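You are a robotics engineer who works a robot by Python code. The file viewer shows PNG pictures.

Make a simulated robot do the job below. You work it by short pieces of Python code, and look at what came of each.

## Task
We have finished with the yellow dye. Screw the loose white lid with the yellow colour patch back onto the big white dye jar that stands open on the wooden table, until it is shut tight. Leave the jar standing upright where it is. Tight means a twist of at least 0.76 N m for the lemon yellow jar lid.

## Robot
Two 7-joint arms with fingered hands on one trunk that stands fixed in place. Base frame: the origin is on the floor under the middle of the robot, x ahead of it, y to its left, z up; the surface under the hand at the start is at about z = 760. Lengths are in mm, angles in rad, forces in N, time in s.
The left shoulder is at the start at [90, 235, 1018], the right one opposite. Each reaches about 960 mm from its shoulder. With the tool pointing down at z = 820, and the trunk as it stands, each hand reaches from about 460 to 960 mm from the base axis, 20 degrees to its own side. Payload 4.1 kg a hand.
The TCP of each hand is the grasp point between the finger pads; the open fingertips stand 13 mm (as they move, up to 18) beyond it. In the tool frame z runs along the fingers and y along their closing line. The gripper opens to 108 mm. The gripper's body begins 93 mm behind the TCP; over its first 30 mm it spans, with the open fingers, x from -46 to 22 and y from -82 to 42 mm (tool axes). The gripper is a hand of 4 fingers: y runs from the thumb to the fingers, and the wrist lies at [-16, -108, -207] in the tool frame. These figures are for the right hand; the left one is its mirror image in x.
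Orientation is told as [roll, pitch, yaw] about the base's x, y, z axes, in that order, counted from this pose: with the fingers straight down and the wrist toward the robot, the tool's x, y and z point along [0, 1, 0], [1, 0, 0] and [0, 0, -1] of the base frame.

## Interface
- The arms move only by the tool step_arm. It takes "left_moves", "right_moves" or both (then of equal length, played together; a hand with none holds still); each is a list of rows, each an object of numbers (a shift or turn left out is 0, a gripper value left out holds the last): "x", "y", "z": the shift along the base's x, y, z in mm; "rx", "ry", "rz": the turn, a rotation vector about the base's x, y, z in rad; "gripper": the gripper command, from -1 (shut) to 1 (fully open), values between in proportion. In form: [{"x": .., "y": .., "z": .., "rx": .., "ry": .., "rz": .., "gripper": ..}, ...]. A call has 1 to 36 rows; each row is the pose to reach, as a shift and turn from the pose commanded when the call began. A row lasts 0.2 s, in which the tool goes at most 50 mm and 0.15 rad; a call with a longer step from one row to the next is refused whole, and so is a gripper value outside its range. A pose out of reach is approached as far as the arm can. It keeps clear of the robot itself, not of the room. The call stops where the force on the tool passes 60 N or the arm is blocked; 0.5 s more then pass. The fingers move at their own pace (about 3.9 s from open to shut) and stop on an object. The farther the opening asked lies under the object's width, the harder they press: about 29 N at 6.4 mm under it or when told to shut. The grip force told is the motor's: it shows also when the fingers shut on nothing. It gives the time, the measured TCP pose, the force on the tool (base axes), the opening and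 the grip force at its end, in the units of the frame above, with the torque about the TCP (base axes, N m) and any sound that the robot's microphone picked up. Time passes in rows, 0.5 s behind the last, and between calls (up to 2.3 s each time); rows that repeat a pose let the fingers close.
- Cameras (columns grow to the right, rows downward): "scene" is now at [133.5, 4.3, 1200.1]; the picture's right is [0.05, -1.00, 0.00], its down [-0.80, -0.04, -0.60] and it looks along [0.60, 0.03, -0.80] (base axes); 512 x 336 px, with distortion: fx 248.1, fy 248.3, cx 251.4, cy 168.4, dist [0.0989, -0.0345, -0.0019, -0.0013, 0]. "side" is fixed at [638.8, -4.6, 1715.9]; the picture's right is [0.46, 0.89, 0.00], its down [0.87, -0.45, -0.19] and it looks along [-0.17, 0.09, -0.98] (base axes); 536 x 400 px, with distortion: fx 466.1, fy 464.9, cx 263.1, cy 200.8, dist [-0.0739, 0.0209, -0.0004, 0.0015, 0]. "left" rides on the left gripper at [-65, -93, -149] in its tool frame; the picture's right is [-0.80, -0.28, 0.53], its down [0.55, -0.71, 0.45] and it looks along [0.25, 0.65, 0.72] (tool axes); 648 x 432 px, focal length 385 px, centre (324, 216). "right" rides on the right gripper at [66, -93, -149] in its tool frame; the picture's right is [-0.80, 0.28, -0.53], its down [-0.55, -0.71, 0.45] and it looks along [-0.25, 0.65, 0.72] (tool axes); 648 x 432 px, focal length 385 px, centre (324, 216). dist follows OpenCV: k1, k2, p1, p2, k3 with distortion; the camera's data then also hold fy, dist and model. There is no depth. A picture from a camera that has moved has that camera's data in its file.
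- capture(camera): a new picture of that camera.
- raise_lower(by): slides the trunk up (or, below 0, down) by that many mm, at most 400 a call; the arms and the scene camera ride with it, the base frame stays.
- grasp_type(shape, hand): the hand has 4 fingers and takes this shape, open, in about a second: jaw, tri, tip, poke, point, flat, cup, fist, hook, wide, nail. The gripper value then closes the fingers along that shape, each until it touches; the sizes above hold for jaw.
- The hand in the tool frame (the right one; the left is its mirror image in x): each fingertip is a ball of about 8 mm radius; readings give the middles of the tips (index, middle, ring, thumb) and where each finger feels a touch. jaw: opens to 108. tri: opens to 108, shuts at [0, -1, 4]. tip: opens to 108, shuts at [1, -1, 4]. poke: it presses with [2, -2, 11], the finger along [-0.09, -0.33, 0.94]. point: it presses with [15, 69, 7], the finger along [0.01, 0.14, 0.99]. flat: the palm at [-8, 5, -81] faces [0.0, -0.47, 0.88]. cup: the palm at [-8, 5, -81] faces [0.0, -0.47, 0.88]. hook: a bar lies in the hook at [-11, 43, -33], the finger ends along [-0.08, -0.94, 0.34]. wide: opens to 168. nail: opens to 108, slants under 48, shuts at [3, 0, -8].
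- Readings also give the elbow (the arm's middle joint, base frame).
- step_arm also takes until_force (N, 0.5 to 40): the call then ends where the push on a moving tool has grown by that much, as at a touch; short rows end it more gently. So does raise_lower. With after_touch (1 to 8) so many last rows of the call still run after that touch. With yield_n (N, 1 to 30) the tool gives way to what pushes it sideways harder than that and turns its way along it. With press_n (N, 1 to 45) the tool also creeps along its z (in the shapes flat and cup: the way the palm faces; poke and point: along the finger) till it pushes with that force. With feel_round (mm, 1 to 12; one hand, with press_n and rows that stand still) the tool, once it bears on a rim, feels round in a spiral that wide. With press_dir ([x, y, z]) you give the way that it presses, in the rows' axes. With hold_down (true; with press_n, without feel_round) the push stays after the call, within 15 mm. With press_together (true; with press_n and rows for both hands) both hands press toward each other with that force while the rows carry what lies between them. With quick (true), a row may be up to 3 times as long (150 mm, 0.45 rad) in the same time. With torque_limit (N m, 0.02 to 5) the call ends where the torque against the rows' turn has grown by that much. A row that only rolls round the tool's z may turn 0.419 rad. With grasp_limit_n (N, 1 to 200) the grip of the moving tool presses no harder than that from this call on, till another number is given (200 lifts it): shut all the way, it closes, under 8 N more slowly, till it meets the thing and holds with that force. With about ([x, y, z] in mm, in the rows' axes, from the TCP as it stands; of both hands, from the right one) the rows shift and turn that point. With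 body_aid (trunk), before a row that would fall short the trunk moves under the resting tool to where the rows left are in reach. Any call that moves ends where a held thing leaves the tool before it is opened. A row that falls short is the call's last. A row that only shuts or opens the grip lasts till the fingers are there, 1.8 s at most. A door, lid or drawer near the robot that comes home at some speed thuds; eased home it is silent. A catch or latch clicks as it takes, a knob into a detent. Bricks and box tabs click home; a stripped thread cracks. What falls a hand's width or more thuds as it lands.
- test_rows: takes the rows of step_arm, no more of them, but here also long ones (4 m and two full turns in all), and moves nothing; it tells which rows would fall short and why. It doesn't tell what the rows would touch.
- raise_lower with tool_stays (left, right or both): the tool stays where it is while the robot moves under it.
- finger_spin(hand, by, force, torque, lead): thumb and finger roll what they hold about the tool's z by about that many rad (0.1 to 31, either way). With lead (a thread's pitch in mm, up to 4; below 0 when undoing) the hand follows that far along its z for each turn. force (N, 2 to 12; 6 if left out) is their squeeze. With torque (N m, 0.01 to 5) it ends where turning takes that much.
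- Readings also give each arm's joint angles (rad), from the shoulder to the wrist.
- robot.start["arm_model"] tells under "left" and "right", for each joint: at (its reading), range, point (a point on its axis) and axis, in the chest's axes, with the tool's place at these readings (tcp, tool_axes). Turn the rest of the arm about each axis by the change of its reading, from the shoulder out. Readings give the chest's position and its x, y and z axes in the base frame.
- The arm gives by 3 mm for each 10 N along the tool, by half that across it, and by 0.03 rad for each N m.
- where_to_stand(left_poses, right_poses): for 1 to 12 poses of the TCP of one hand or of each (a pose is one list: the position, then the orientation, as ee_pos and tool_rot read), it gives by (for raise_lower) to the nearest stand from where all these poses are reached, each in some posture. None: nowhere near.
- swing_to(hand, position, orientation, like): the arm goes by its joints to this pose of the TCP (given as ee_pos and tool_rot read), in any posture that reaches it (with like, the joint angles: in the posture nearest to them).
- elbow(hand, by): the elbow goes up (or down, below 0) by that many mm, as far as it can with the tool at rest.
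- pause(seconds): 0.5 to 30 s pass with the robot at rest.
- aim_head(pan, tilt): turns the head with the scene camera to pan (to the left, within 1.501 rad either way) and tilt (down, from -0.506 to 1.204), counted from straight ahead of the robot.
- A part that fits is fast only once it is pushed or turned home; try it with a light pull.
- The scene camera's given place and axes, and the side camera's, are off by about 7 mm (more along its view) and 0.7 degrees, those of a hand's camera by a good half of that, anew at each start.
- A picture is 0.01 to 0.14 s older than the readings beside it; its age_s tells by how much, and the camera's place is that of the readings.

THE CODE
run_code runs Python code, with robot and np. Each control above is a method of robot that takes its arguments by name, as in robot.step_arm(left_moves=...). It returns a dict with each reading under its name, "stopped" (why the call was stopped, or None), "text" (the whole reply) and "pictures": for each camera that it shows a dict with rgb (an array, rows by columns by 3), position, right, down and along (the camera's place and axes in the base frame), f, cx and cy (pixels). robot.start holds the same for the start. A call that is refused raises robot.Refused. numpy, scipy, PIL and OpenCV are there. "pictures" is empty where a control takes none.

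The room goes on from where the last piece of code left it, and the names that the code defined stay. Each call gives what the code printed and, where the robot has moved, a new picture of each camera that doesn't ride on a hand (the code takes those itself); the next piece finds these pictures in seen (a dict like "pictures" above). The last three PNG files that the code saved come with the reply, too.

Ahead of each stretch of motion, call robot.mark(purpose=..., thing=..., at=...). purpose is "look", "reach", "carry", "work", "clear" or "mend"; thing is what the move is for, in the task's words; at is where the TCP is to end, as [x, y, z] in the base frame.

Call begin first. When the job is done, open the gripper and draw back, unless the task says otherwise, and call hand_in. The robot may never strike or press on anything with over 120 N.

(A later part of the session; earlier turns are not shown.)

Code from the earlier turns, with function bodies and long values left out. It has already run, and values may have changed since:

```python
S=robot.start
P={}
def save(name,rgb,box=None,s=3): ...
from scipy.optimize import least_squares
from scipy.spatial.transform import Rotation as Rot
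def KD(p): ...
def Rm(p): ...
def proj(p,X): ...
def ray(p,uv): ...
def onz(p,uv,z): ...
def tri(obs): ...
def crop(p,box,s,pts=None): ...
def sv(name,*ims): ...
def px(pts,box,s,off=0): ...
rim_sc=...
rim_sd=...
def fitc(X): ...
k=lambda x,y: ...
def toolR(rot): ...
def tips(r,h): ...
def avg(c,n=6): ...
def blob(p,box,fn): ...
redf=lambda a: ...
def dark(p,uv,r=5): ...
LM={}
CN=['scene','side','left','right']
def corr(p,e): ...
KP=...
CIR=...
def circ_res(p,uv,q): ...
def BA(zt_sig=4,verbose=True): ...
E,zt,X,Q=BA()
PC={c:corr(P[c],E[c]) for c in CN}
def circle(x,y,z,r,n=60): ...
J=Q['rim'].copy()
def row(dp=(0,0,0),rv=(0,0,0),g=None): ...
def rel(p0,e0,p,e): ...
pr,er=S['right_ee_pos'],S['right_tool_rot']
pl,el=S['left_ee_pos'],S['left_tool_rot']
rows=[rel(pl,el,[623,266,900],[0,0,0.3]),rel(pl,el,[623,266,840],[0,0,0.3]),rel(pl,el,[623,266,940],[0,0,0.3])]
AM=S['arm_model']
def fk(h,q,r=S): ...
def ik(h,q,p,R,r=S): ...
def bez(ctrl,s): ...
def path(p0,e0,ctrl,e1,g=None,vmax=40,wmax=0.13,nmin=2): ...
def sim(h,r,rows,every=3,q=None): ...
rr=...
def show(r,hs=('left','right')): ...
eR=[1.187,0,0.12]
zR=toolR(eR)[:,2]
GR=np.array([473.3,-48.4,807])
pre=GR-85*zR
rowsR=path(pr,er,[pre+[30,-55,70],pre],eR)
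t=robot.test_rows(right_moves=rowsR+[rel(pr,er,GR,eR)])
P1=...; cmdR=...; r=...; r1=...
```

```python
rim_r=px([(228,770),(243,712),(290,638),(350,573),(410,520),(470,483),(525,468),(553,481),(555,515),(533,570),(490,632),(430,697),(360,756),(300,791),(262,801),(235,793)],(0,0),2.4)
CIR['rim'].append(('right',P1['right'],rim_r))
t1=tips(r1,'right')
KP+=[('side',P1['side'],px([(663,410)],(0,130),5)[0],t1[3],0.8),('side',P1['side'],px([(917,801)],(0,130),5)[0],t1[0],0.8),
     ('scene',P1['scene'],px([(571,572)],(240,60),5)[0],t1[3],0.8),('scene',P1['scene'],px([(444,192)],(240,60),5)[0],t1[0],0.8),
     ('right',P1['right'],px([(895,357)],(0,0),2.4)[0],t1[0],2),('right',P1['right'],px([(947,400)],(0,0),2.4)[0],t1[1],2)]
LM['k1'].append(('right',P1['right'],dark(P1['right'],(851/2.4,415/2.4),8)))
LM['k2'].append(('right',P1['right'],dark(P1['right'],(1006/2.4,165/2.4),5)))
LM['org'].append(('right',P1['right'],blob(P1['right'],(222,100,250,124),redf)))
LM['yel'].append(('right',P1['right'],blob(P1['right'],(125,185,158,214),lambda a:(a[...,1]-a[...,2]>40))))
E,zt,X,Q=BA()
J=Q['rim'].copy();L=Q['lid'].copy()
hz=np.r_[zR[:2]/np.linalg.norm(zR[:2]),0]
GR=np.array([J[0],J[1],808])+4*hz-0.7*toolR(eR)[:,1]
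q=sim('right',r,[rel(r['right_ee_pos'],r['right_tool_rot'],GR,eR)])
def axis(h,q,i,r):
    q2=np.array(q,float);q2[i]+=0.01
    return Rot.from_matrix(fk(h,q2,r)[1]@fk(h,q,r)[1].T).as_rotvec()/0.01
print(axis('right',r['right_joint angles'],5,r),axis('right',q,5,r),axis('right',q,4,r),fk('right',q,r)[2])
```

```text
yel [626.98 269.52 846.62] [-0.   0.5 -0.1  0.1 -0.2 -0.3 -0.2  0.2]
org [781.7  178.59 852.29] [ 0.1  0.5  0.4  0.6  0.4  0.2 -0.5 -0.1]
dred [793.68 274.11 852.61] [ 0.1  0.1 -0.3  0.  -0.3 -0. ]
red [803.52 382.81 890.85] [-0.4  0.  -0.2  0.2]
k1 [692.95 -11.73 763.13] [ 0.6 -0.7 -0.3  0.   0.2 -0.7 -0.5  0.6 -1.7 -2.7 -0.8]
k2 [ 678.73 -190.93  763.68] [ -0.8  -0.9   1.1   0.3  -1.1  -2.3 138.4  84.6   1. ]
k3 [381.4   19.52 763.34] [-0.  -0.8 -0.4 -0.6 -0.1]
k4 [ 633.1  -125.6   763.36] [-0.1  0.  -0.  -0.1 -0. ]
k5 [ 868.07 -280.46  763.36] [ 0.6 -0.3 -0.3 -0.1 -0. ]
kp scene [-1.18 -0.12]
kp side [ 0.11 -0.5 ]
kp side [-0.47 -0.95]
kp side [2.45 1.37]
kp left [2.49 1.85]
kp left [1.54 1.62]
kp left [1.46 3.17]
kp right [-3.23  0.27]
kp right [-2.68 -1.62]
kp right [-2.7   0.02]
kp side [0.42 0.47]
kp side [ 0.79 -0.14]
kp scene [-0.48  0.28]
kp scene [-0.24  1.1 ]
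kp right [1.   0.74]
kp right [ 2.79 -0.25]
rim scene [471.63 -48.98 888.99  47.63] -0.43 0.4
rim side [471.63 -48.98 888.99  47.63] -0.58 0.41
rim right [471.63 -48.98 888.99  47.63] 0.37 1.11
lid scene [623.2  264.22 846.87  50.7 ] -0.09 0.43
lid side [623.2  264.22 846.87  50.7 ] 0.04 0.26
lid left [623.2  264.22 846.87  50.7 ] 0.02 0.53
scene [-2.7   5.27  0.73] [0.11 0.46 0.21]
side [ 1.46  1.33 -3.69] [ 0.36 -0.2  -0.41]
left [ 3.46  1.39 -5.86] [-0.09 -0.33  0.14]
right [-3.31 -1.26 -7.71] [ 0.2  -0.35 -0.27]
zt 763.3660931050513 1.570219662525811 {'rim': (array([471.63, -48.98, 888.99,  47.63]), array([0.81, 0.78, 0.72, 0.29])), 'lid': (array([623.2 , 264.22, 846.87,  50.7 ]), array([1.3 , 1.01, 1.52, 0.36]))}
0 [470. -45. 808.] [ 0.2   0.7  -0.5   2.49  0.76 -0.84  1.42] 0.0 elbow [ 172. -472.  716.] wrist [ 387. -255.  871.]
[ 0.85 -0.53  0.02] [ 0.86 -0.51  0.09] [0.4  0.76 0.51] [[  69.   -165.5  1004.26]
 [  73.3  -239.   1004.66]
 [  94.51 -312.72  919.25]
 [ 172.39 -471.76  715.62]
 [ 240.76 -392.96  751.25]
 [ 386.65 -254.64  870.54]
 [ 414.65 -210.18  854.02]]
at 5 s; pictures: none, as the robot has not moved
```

```python
LM['k2'].pop()
E,zt,X,Q=BA()
J=Q['rim'].copy();L=Q['lid'].copy()
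```

```text
yel [626.9  270.58 845.13] [ 0.   0.7  0.  -0.1 -0.1 -0.1 -0.1 -0.3]
org [781.64 179.7  850.92] [-0.3  0.2  0.3 -0.1  0.3 -0.1  0.1 -0.1]
dred [794.25 275.31 850.58] [ 0.1  0.  -0.4  0.1 -0.3  0.1]
red [803.94 384.37 888.84] [-0.5  0.  -0.2  0.3]
k1 [694.27 -11.3  758.85] [ 0.4 -0.2  0.1  0.2  0.  -0.3 -1.1 -0.1  0.9 -0.3 -0. ]
k2 [ 679.06 -194.22  758.86] [ 0.1  0.2 -0.3  0.6 -0.4 -0.1  0. ]
k3 [381.52  19.61 758.84] [ 0.1 -0.1 -0.  -0.1 -0. ]
k4 [ 634.08 -126.72  758.85] [-0.3  0.4 -0.2 -0.  -0. ]
k5 [ 871.54 -282.54  758.84] [ 0.7 -0.2 -0.3 -0.1 -0. ]
kp scene [-1.22 -0.03]
kp side [-0.06 -0.22]
kp side [-0.51 -0.72]
kp side [2.24 1.12]
kp left [2.14 0.71]
kp left [1.14 0.6 ]
kp left [0.98 2.25]
kp right [-3.48  0.65]
kp right [-2.89 -1.08]
kp right [-2.85  0.72]
kp side [0.44 0.26]
kp side [ 0.69 -0.35]
kp scene [-0.78 -0.05]
kp scene [-0.24  0.77]
kp right [1.18 1.02]
kp right [3.  0.2]
rim scene [472.04 -48.94 888.39  47.44] -0.27 0.37
rim side [472.04 -48.94 888.39  47.44] -0.45 0.34
rim right [472.04 -48.94 888.39  47.44] 0.25 0.89
lid scene [623.26 265.23 845.46  50.73] -0.1 0.41
lid side [623.26 265.23 845.46  50.73] 0.08 0.24
lid left [623.26 265.23 845.46  50.73] -0.0 0.5
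scene [-2.94  3.66 -1.1 ] [0.4  0.46 0.24]
side [ 2.16  0.03 -4.26] [ 0.45 -0.17 -0.35]
left [ 3.95  1.6  -4.82] [ 0.02 -0.25  0.06]
right [-3.02 -2.02 -6.66] [ 0.33 -0.33 -0.02]
zt 758.8498168920643 1.3856379935316194 {'rim': (array([472.04, -48.94, 888.39,  47.44]), array([0.78, 0.78, 0.71, 0.28])), 'lid': (array([623.26, 265.23, 845.46,  50.73]), array([1.29, 0.98, 1.51, 0.35]))}
at 5 s; pictures: none, as the robot has not moved
```

```python
GR=np.array([J[0],J[1],808])+4*hz-0.7*toolR(eR)[:,1]
gw=lambda w:2*w/168-1
rowsR=path(cmdR[0],eR,[GR],eR,vmax=18)
for w in rowsR[-3:]: w['gripper']=gw(134)
robot.mark(purpose='reach',thing='big white dye jar',at=[float(v) for v in GR])
last=dict(rowsR[-1]);last['gripper']=gw(100)
r=robot.step_arm(right_moves=rowsR+[last]);show(r,('right',))
cmdR=[GR.copy(),list(eR)]
P2={c:avg(c,4) for c in ['scene','side','right']};r2=r
pts=np.r_[circle(*J),circle(J[0],J[1],762,57.5),tips(r,'right')]
print(GR,tips(r,'right'))
sv('a.png',crop(P2['right'],(0,0,648,432),2.4,proj(corr(P2['right'],E['right']),pts)))
sv('b.png',crop(P2['scene'],(245,90,345,190),8,proj(corr(P2['scene'],E['scene']),pts)),crop(P2['side'],(155,175,255,275),8,proj(corr(P2['side'],E['side']),pts)))
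```

```text
t 8.0 stopped None
   right_ee_pos: [470.4, -46.0, 807.3]
   right_tool_rot: [1.186, -0.001, 0.115]
   right_ft_force: [0.4, -0.2, 0.4]
   right_ft_torque: [0.07, 0.11, -0.04]
   right_grip_width: 102.0
   right_finger_force: 22.7
   right_shape: wide
   right_fingertips: [[8.2, 65.0, 2.2], [-9.1, 59.6, 4.1], [-27.3, 58.1, 0.2], [-8.1, -62.8, 0.8]]
   right_touch: [[10.9, 49.9, -24.4], [-8.0, 55.3, 4.8], [-28.0, 52.9, 1.0], [-4.9, -56.4, -5.6]]
   right_joint angles: [0.195, 0.712, -0.504, 2.501, 0.735, -0.836, 1.442]
   right_elbow: [168.2, -473.5, 718.4]
   right joints allow a turn about the tool's z of: [0.175, -0.698]
   chest position: [2.7, 0.9, 1003.9]
[470.86 -45.05 808.  ] [[534.38 -33.46 814.14]
 [529.57 -38.78 797.39]
 [529.3  -49.33 781.98]
 [408.29 -55.49 799.43]]
at 9 s; pictures: scene, side, a.png, b.png
```

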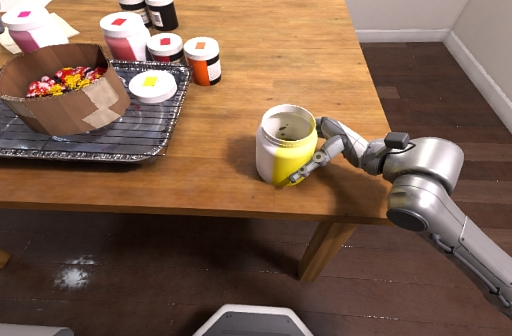

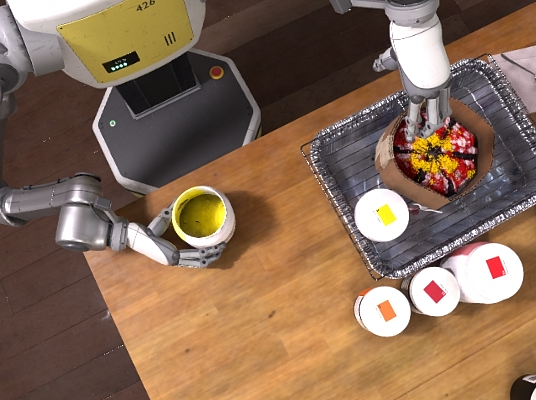

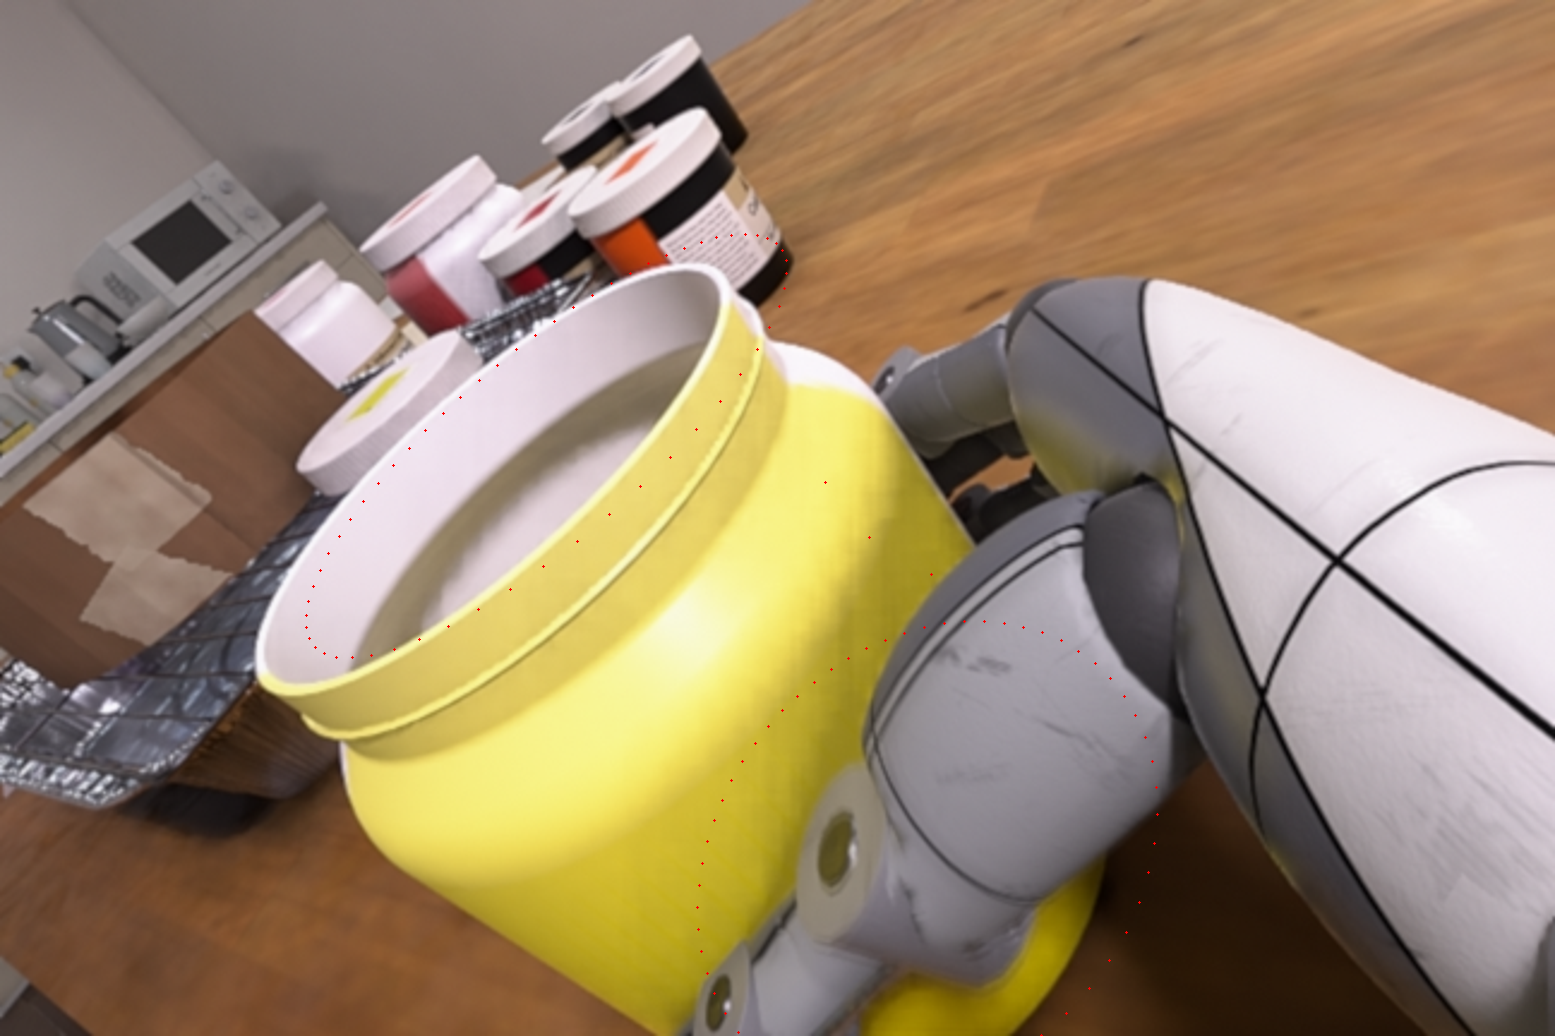

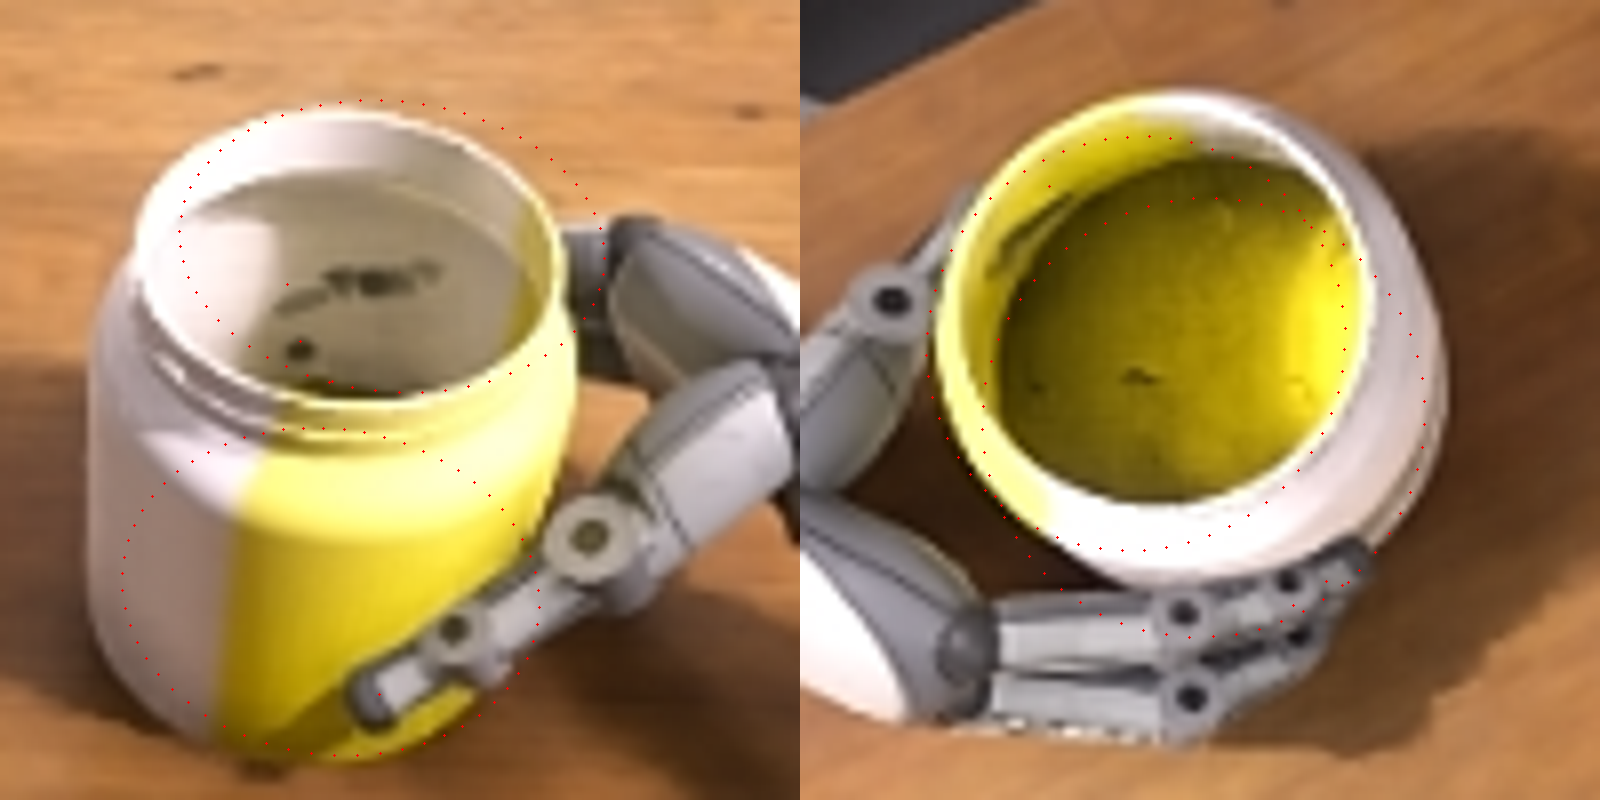

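```python
rim2_r=px([(261,665),(275,610),(320,535),(390,455),(470,385),(560,320),(630,281),(690,266),(722,281),(722,325),(690,395),(630,470),(550,550),(460,617),(380,665),(315,689),(278,688)],(0,0),2.4)
rim2_sc=px([(137,250),(155,195),(210,140),(290,112),(360,110),(440,130),(510,175),(553,235),(557,285),(525,345),(460,387),(370,405),(290,396),(210,360),(158,305)],(245,90),8)
rim2_sd=px([(957,305),(977,220),(1040,143),(1120,103),(1200,102),(1280,135),(1340,200),(1368,290),(1352,385),(1292,465),(1217,502),(1137,506),(1057,477),(990,412)],(155,175),8,800)
def fit3d(obs,q0,fixr=None,tilt=True):
    def f(q):
        n=np.array([q[4],q[5],1.]);n/=np.linalg.norm(n);out=[]
        for p,uv in obs:
            d=ray(p,uv);o=p['position'];t=((q[:3]-o)@n)/(d@n);Xp=o+d*t[:,None]
            v=Xp-q[:3];v=v/np.linalg.norm(v,axis=1,keepdims=True)
            a=proj(p,q[:3]+v*q[3]);b=proj(p,q[:3]+v*q[3]+np.cross(n,v)*0.1);tg=(b-a)/np.linalg.norm(b-a,axis=1,keepdims=True)
            out+=list((uv-a)[:,0]*tg[:,1]-(uv-a)[:,1]*tg[:,0])
        if fixr: out.append((q[3]-fixr)*10)
        if not tilt: out+=list(q[4:]*1e4)
        return np.array(out)
    s=least_squares(f,np.r_[q0,0,0]);return np.r_[s.x[:4],np.degrees(s.x[4:])],s.fun.std().round(2)
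cc=lambda PP,c:corr(PP[c],E[c])
print('before',fit3d([(cc(P1,'right'),rim_r),(cc(P,'scene'),rim_sc),(cc(P,'side'),rim_sd)],J))
o2=[(cc(P2,'right'),rim2_r),(cc(P2,'scene'),rim2_sc),(cc(P2,'side'),rim2_sd)]
print('after',fit3d(o2,J),fit3d(o2,J,tilt=False))
print(fit3d(o2[1:],J,tilt=False),fit3d(o2[:1],J,fixr=46.7),fit3d([(cc(P1,'right'),rim_r)],J,fixr=46.7))
```

```text
before (array([472.01, -48.82, 888.27,  46.92,  -0.23,  -0.53]), np.float64(0.31))
after (array([467.08, -39.55, 888.01,  47.35,  -0.11,   0.07]), np.float64(0.45)) (array([467.08, -39.55, 888.  ,  47.35,  -0.  ,   0.  ]), np.float64(0.45))
(array([467.08, -39.17, 889.12,  46.81,  -0.  ,  -0.  ]), np.float64(0.23)) (array([465.78, -41.75, 888.73,  46.7 ,  -0.06,   0.17]), np.float64(0.44)) (array([471.53, -50.12, 888.76,  46.7 ,  -0.21,  -0.49]), np.float64(0.24))
at 9 s; pictures: none, as the robot has not moved
```

```python
J2=np.array([467.1,-39.5,888.3,47.0])
eL=[0,0,0.55];RL=toolR(eL)
GL=np.array([L[0],L[1],842.5])-8*RL[:,0]
preL=GL+[0,0,40]
pl,el=r['left_ee_pos'],[0,0,0]
rowsL=path(pl,el,[preL+[-20,5,110],preL],eL,g=gw(128))
t=robot.test_rows(left_moves=rowsL+[rel(pl,el,GL,eL)]);print(t['text'])
if 'every row' in t['text']:
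    robot.mark(purpose='reach',thing='white lid with the yellow colour patch',at=[float(v) for v in GL])
    r=robot.grasp_type(shape='wide',hand='left')
    r=robot.step_arm(left_moves=rowsL,right_moves=[row(g=-1)]*len(rowsL));show(r)
    cmdL=[preL.copy(),list(eL)]
    P3={c:avg(c,4) for c in CN};r3=r
    pts=np.r_[circle(*L),circle(L[0],L[1],L[2]-17,51),tips(r,'left'),circle(*J2)]
    print(tips(r,'left'))
    sv('a.png',crop(P3['left'],(0,0,648,432),2.4,proj(cc(P3,'left'),pts[:124])))
    sv('b.png',crop(P3['scene'],(90,0,230,130),6,proj(cc(P3,'scene'),pts)),crop(P3['side'],(320,140,450,280),6,proj(cc(P3,'side'),pts)))
    sv('c.png',crop(P3['right'],(0,0,400,330),3.6,proj(cc(P3,'right'),pts)))
```

```text
every row is in reach
left fingertips at the last pose, as now bent (base frame): [[683.0, 282.0, 841.0], [674.0, 299.0, 841.0], [665.0, 314.0, 845.0], [571.0, 232.0, 843.0]]
t 15.7 stopped None
   left_ee_pos: [626.9, 258.5, 885.1]
   left_tool_rot: [0.001, 0.003, 0.547]
   left_ft_force: [-0.2, 1.0, -0.3]
   left_ft_torque: [0.01, 0.04, 0.0]
   left_grip_width: 124.7
   left_finger_force: 0.1
   left_shape: wide
   left_fingertips: [[-8.7, 70.9, -2.6], [9.9, 70.7, -0.9], [28.8, 72.3, -5.8], [9.0, -70.6, -2.8]]
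   left_joint angles: [1.269, 1.112, -0.843, 1.843, -2.133, 1.789, -1.761]
   left_elbow: [365.9, 505.1, 1035.4]
   right_ee_pos: [470.4, -46.2, 807.4]
   right_tool_rot: [1.182, -0.003, 0.114]
   right_ft_force: [0.7, -0.4, 1.5]
   right_ft_torque: [-0.06, -0.03, -0.01]
   right_grip_width: 103.3
   right_finger_force: 28.5
   right_shape: wide
   right_fingertips: [[8.6, 58.0, 2.5], [-10.4, 56.1, 4.2], [-28.5, 54.4, 0.4], [-8.0, -65.7, -0.3]]
   right_touch: [[8.9, 53.9, 0.1], [-8.7, 53.7, 6.0], [-27.1, 50.5, 2.1], [-6.1, -58.4, -10.5]]
   right_joint angles: [0.197, 0.712, -0.504, 2.505, 0.733, -0.841, 1.443]
   right_elbow: [168.2, -473.5, 718.4]
   left joints allow a turn about the tool's z of: [1.047, -5.236]
   right joints allow a turn about the tool's z of: [0.175, -0.698]
   chest position: [2.9, -0.4, 1004.3]
[[691.99 287.95 887.48]
 [682.14 303.73 885.8 ]
 [673.69 320.71 890.71]
 [561.93 229.47 888.12]]
at 16 s; pictures: scene, side, a.png, b.png, c.png
```

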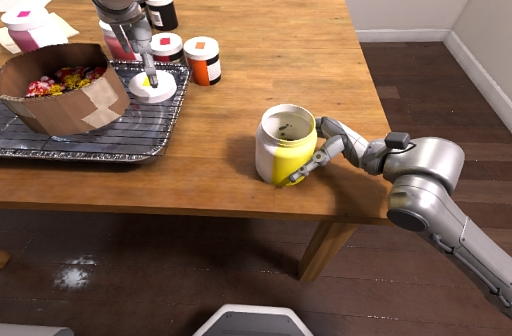

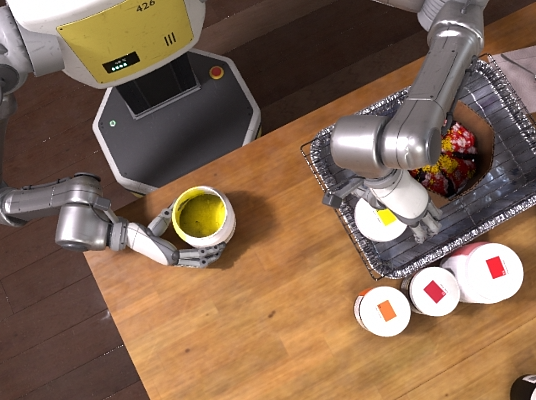

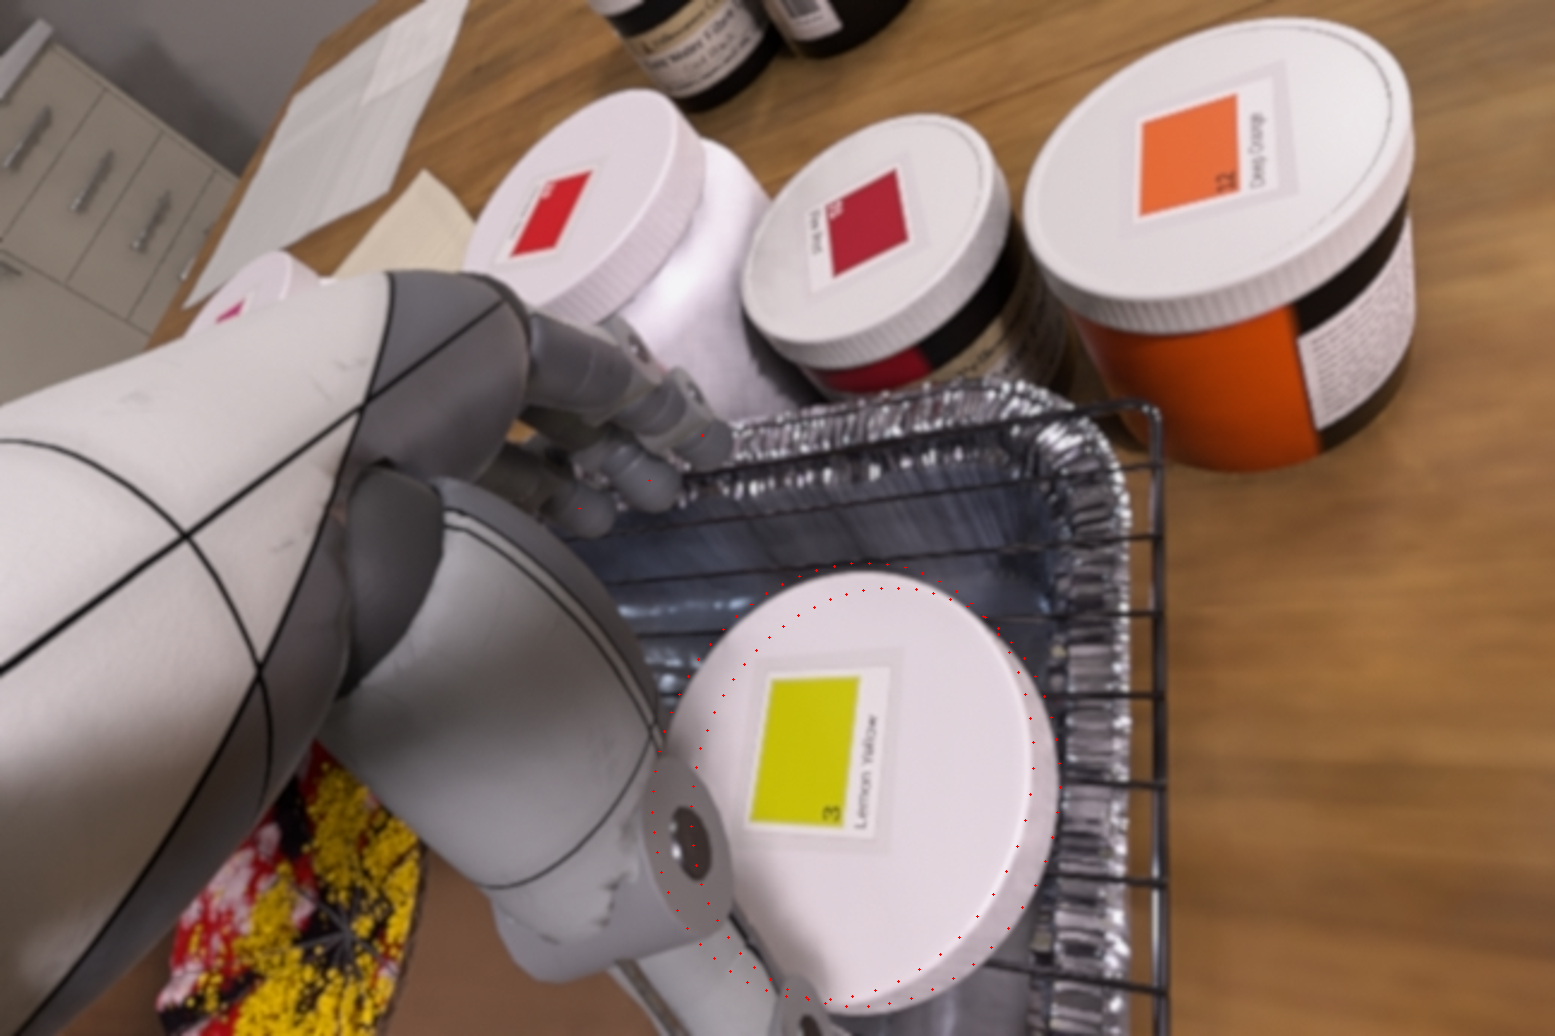

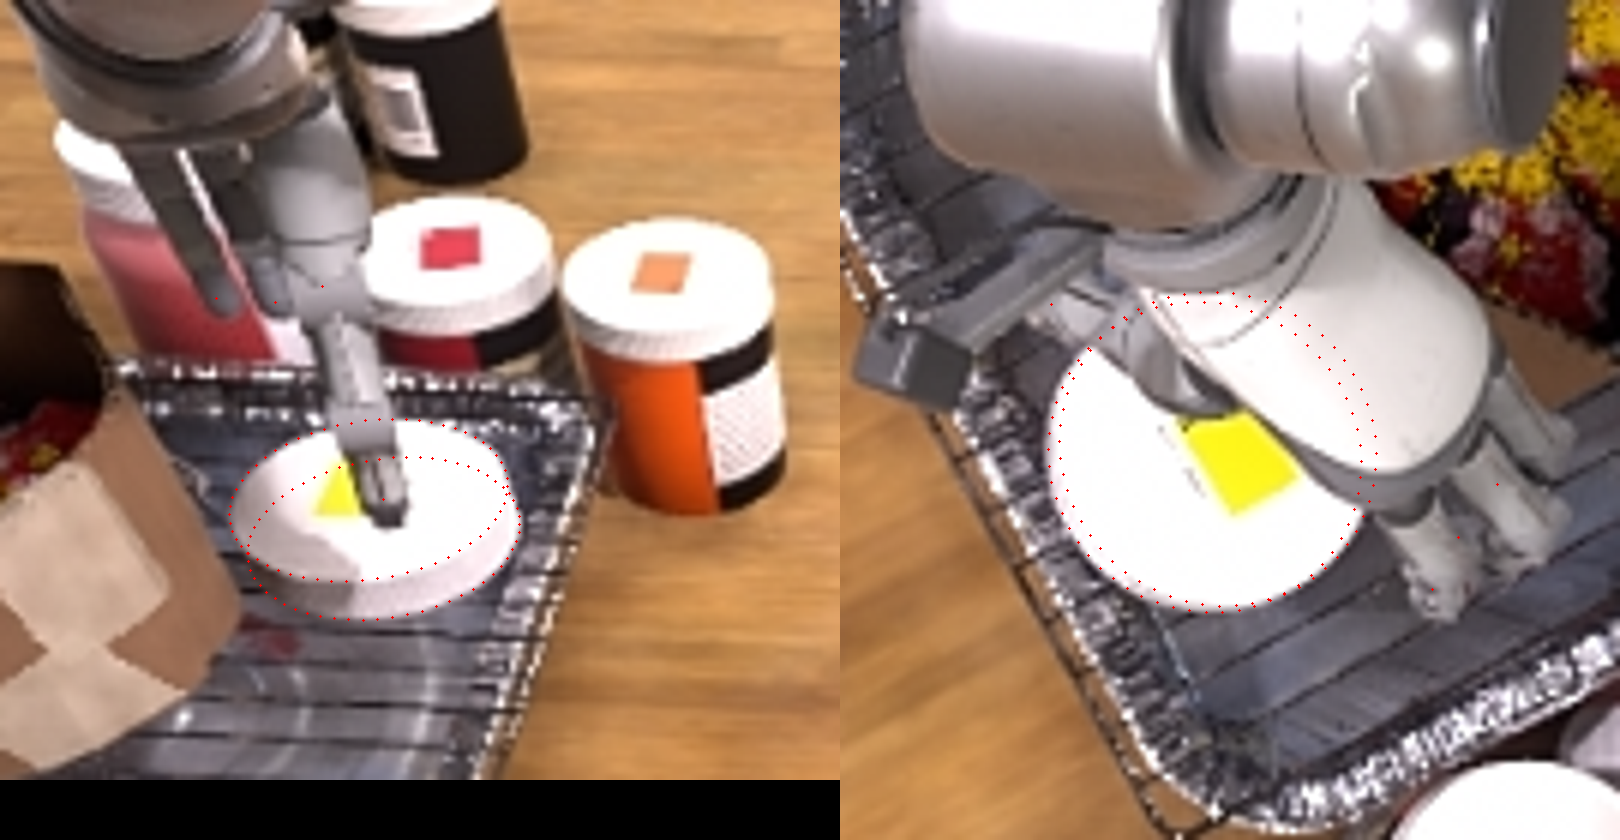

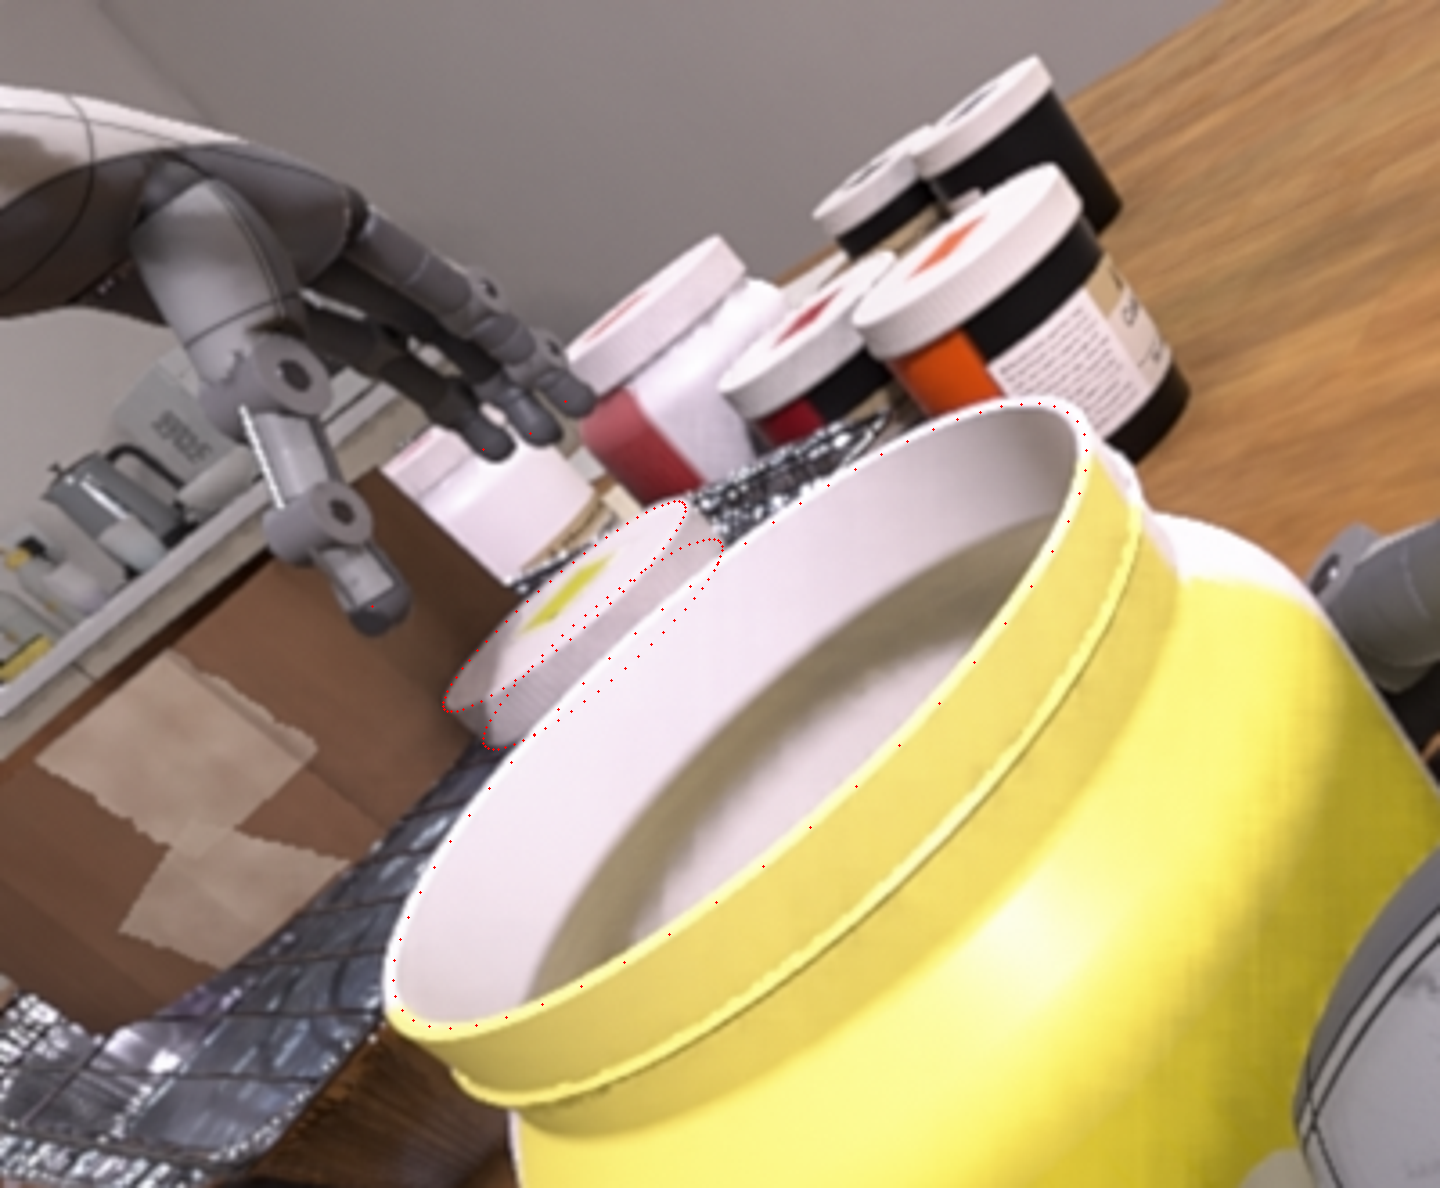

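```python
def quadc(q,s=2.4,box=(0,0)):
    q=px(q,box,s);h=np.c_[q,np.ones(4)];x=np.cross(np.cross(h[0],h[2]),np.cross(h[1],h[3]));return x[:2]/x[2]
LM['yel'].append(('left',P3['left'],quadc([(771,678),(860,677),(843,827),(749,822)])))
LM['org'].append(('left',P3['left'],quadc([(1142,121),(1238,94),(1240,193),(1139,217)])))
LM['dred'].append(('left',P3['left'],quadc([(826,203),(896,169),(909,241),(833,278)])))
LM['red'].append(('left',P3['left'],quadc([(554,180),(592,170),(554,251),(510,257)])))
t3=tips(r3,'left')
KP+=[('right',P3['right'],px([(375,600)],(0,0),3.6)[0],t3[3],1.5),('right',P3['right'],px([(574,396)],(0,0),3.6)[0],t3[0],1.5),('right',P3['right'],px([(541,425)],(0,0),3.6)[0],t3[1],1.5),('right',P3['right'],px([(495,442)],(0,0),3.6)[0],t3[2],1.5),
     ('left',P3['left'],px([(706,442)],(0,0),2.4)[0],t3[0],2.5),('left',P3['left'],px([(654,486)],(0,0),2.4)[0],t3[1],2.5),('left',P3['left'],px([(588,512)],(0,0),2.4)[0],t3[2],2.5),
     ('scene',P3['scene'],px([(386,503)],(90,0),6)[0],t3[3],1)]
LM['org'].append(('right',P3['right'],blob(P3['right'],(250,58,275,80),redf)))
E,zt,X,Q=BA()
L=Q['lid'].copy()
for h,pp in [('left',[-65,-93,-149]),('right',[66,-93,-149])]:
    for rr,PP in [(S,P),(r3,P3)]:
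        print(h,np.array(PP[h]['position'])-toolR(rr[h+'_tool_rot'])@pp,rr[h+'_ee_pos'])
pl,el=r['left_ee_pos'],eL
for y0 in [1.0,1.3,1.5]:
    rr=[rel(pl,el,[627,258,950],eL),rel(pl,el,[474,-42,930],[0,0,y0])]+[rel(pl,el,J2[:3]-8*toolR([0,0,y])[:,0],[0,0,y]) for y in np.arange(y0,-1.6,-0.1)]
    t=robot.test_rows(left_moves=rr);print(y0,len(rr),t['text'])
```

```text
yel [624.97 270.3  845.96] [-0.1  0.9 -0.1 -0.6  0.1  0.4  0.1 -1.1  0.1 -0.1]
org [779.5  179.48 852.1 ] [-0.3 -0.   0.2 -0.4  0.5  0.1  0.5 -1.4 -0.  -0.3 -0.3  1.6]
dred [792.36 275.29 851.35] [-0.2  0.  -0.  -0.1 -0.   0.2  0.1 -0.1]
red [802.46 383.38 889.37] [ 0.   0.  -0.3  0.9 -0.4  0.2]
k1 [692.02 -11.53 760.26] [ 0.6 -0.1 -0.4 -0.  -0.3  0.1 -1.  -0.1  1.1 -0.4  0.1]
k2 [ 677.36 -193.49  760.25] [ 0.1  0.1 -0.5  0.4 -0.4 -0.2  0. ]
k3 [380.48  19.57 760.24] [ 0.1 -0.2  0.  -0.2 -0. ]
k4 [ 632.49 -126.39  760.24] [-0.5  0.2 -0.2 -0.2 -0. ]
k5 [ 868.36 -280.79  760.24] [ 0.5 -0.1 -0.2 -0.1 -0. ]
kp scene [-1.24 -0.05]
kp side [0.43 0.11]
kp side [-0.05 -0.43]
kp side [2.01 1.6 ]
kp left [3.17 2.27]
kp left [2.57 1.77]
kp left [2.87 3.17]
kp right [-2.43  0.35]
kp right [-1.83 -1.3 ]
kp right [-1.75  0.59]
kp side [0.63 0.62]
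kp side [0.77 0.13]
kp scene [-0.81 -0.18]
kp scene [-0.21  0.68]
kp right [2.45 0.66]
kp right [ 4.31 -0.06]
kp right [0.51 0.67]
kp right [-1.07  0.51]
kp right [-1.58  1.44]
kp right [-1.93  1.09]
kp left [-0.6  -1.24]
kp left [-0.59 -0.96]
kp left [-1.58 -0.45]
kp scene [-0.38 -0.67]
rim scene [471.48 -48.93 888.54  47.38] -0.25 0.37
rim side [471.48 -48.93 888.54  47.38] -0.44 0.32
rim right [471.48 -48.93 888.54  47.38] 0.24 0.93
lid scene [621.67 264.85 846.28  50.84] -0.19 0.4
lid side [621.67 264.85 846.28  50.84] -0.03 0.24
lid left [621.67 264.85 846.28  50.84] 0.1 0.48
scene [-2.91  3.71 -1.54] [0.42 0.48 0.24]
side [ 2.74  1.61 -3.3 ] [ 0.29 -0.09 -0.29]
left [ 3.33 -0.77 -8.97] [ 0.42 -0.29  0.06]
right [-2.82 -2.27 -6.27] [ 0.44 -0.13  0.11]
zt 760.2464436950137 1.27173284484476 {'rim': (array([471.48, -48.93, 888.54,  47.38]), array([0.7 , 0.76, 0.65, 0.27])), 'lid': (array([621.67, 264.85, 846.28,  50.84]), array([0.89, 0.76, 1.19, 0.31]))}
left [ 483.45  308.45 1055.67] [483.1, 308.6, 1053.1]
left [626.96 258.48 884.19] [626.9, 258.5, 885.1]
right [ 621.52 -197.66 1023.06] [621.5, -195.9, 1022.2]
right [470.81 -47.25 809.32] [470.4, -46.2, 807.4]
1.0 28 left hand would fall short: row 27, 28 (row 27: joint 7 at its end (1 is at the shoulder); short by 2.0 mm and 0.07 rad; another posture of the arm reaches the last pose; with body_aid the robot looks for a place from which the rows are in reach)
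left fingertips at the last pose, as now bent (base frame): [[455.0, -112.0, 890.0], [474.0, -111.0, 889.0], [492.0, -110.0, 894.0], [463.0, 31.0, 891.0]]
1.3 32 left hand would fall short: row 30, 31, 32 (row 30: joint 7 at its end (1 is at the shoulder); short by 1.0 mm and 0.087 rad; another posture of the arm reaches the last pose; with body_aid the robot looks for a place from which the rows are in reach)
left fingertips at the last pose, as now bent (base frame): [[447.0, -111.0, 890.0], [466.0, -111.0, 889.0], [484.0, -113.0, 894.0], [470.0, 31.0, 891.0]]
1.5 33 left hand would fall short: row 32, 33 (row 32: joint 7 at its end (1 is at the shoulder); short by 0.0 mm and 0.087 rad; another posture of the arm reaches the last pose; with body_aid the robot looks for a place from which the rows are in reach)
left fingertips at the last pose, as now bent (base frame): [[455.0, -112.0, 890.0], [474.0, -111.0, 889.0], [492.0, -110.0, 894.0], [463.0, 31.0, 891.0]]
at 16 s; pictures: scene, side
```

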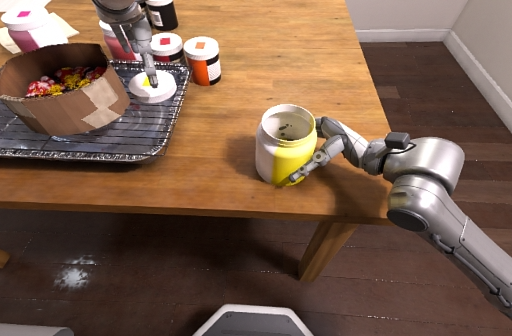

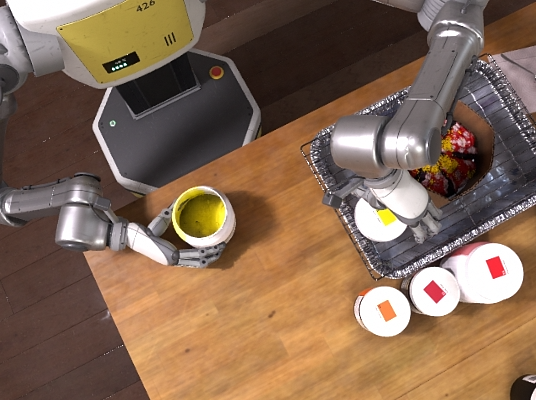

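```python
cur=np.array([626.9,258.5,884.6])
GL=np.array([622,265,842.8])-8*RL[:,0]
rowsL=path(cur,eL,[GL],eL,vmax=11)
last=dict(rowsL[-1]);last['gripper']=gw(86)
robot.mark(purpose='reach',thing='white lid with the yellow colour patch',at=[float(v) for v in GL])
r=robot.step_arm(left_moves=rowsL+[last]);show(r,('left',))
cmdL=[GL.copy(),list(eL)]
P4={c:avg(c,4) for c in CN};r4=r
pts=np.r_[circle(*L),circle(L[0],L[1],L[2]-17,51),tips(r,'left')]
print(tips(r,'left'))
sv('a.png',crop(P4['left'],(0,0,648,432),2.4,proj(cc(P4,'left'),pts[:124])))
sv('c.png',crop(P4['right'],(60,80,260,240),6,proj(cc(P4,'right'),pts)))
```

```text
t 18.5 stopped None
   left_ee_pos: [625.9, 257.4, 844.5]
   left_tool_rot: [0.001, 0.005, 0.554]
   left_ft_force: [0.7, -0.1, 2.1]
   left_ft_torque: [-0.01, 0.07, 0.01]
   left_grip_width: 99.8
   left_finger_force: 29.2
   left_shape: wide
   left_fingertips: [[-9.7, 54.1, 4.9], [8.8, 56.3, 3.8], [28.1, 52.9, 0.2], [7.2, -56.4, 2.9]]
   left_touch: [[-9.0, 49.3, 2.0], [10.7, 51.2, 3.7], [26.5, 48.1, 0.1], [5.9, -51.1, -0.6]]
   left_joint angles: [1.211, 1.1, -0.878, 1.866, -2.182, 1.745, -1.714]
   left_elbow: [365.4, 504.1, 1017.3]
   left joints allow a turn about the tool's z of: [1.047, -5.061]
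   chest position: [2.8, -0.4, 1004.4]
[[676.99 277.6  839.32]
 [669.13 294.5  840.43]
 [656.1  309.13 844.06]
 [574.13 233.85 841.89]]
at 18 s; pictures: scene, side, a.png, c.png
```

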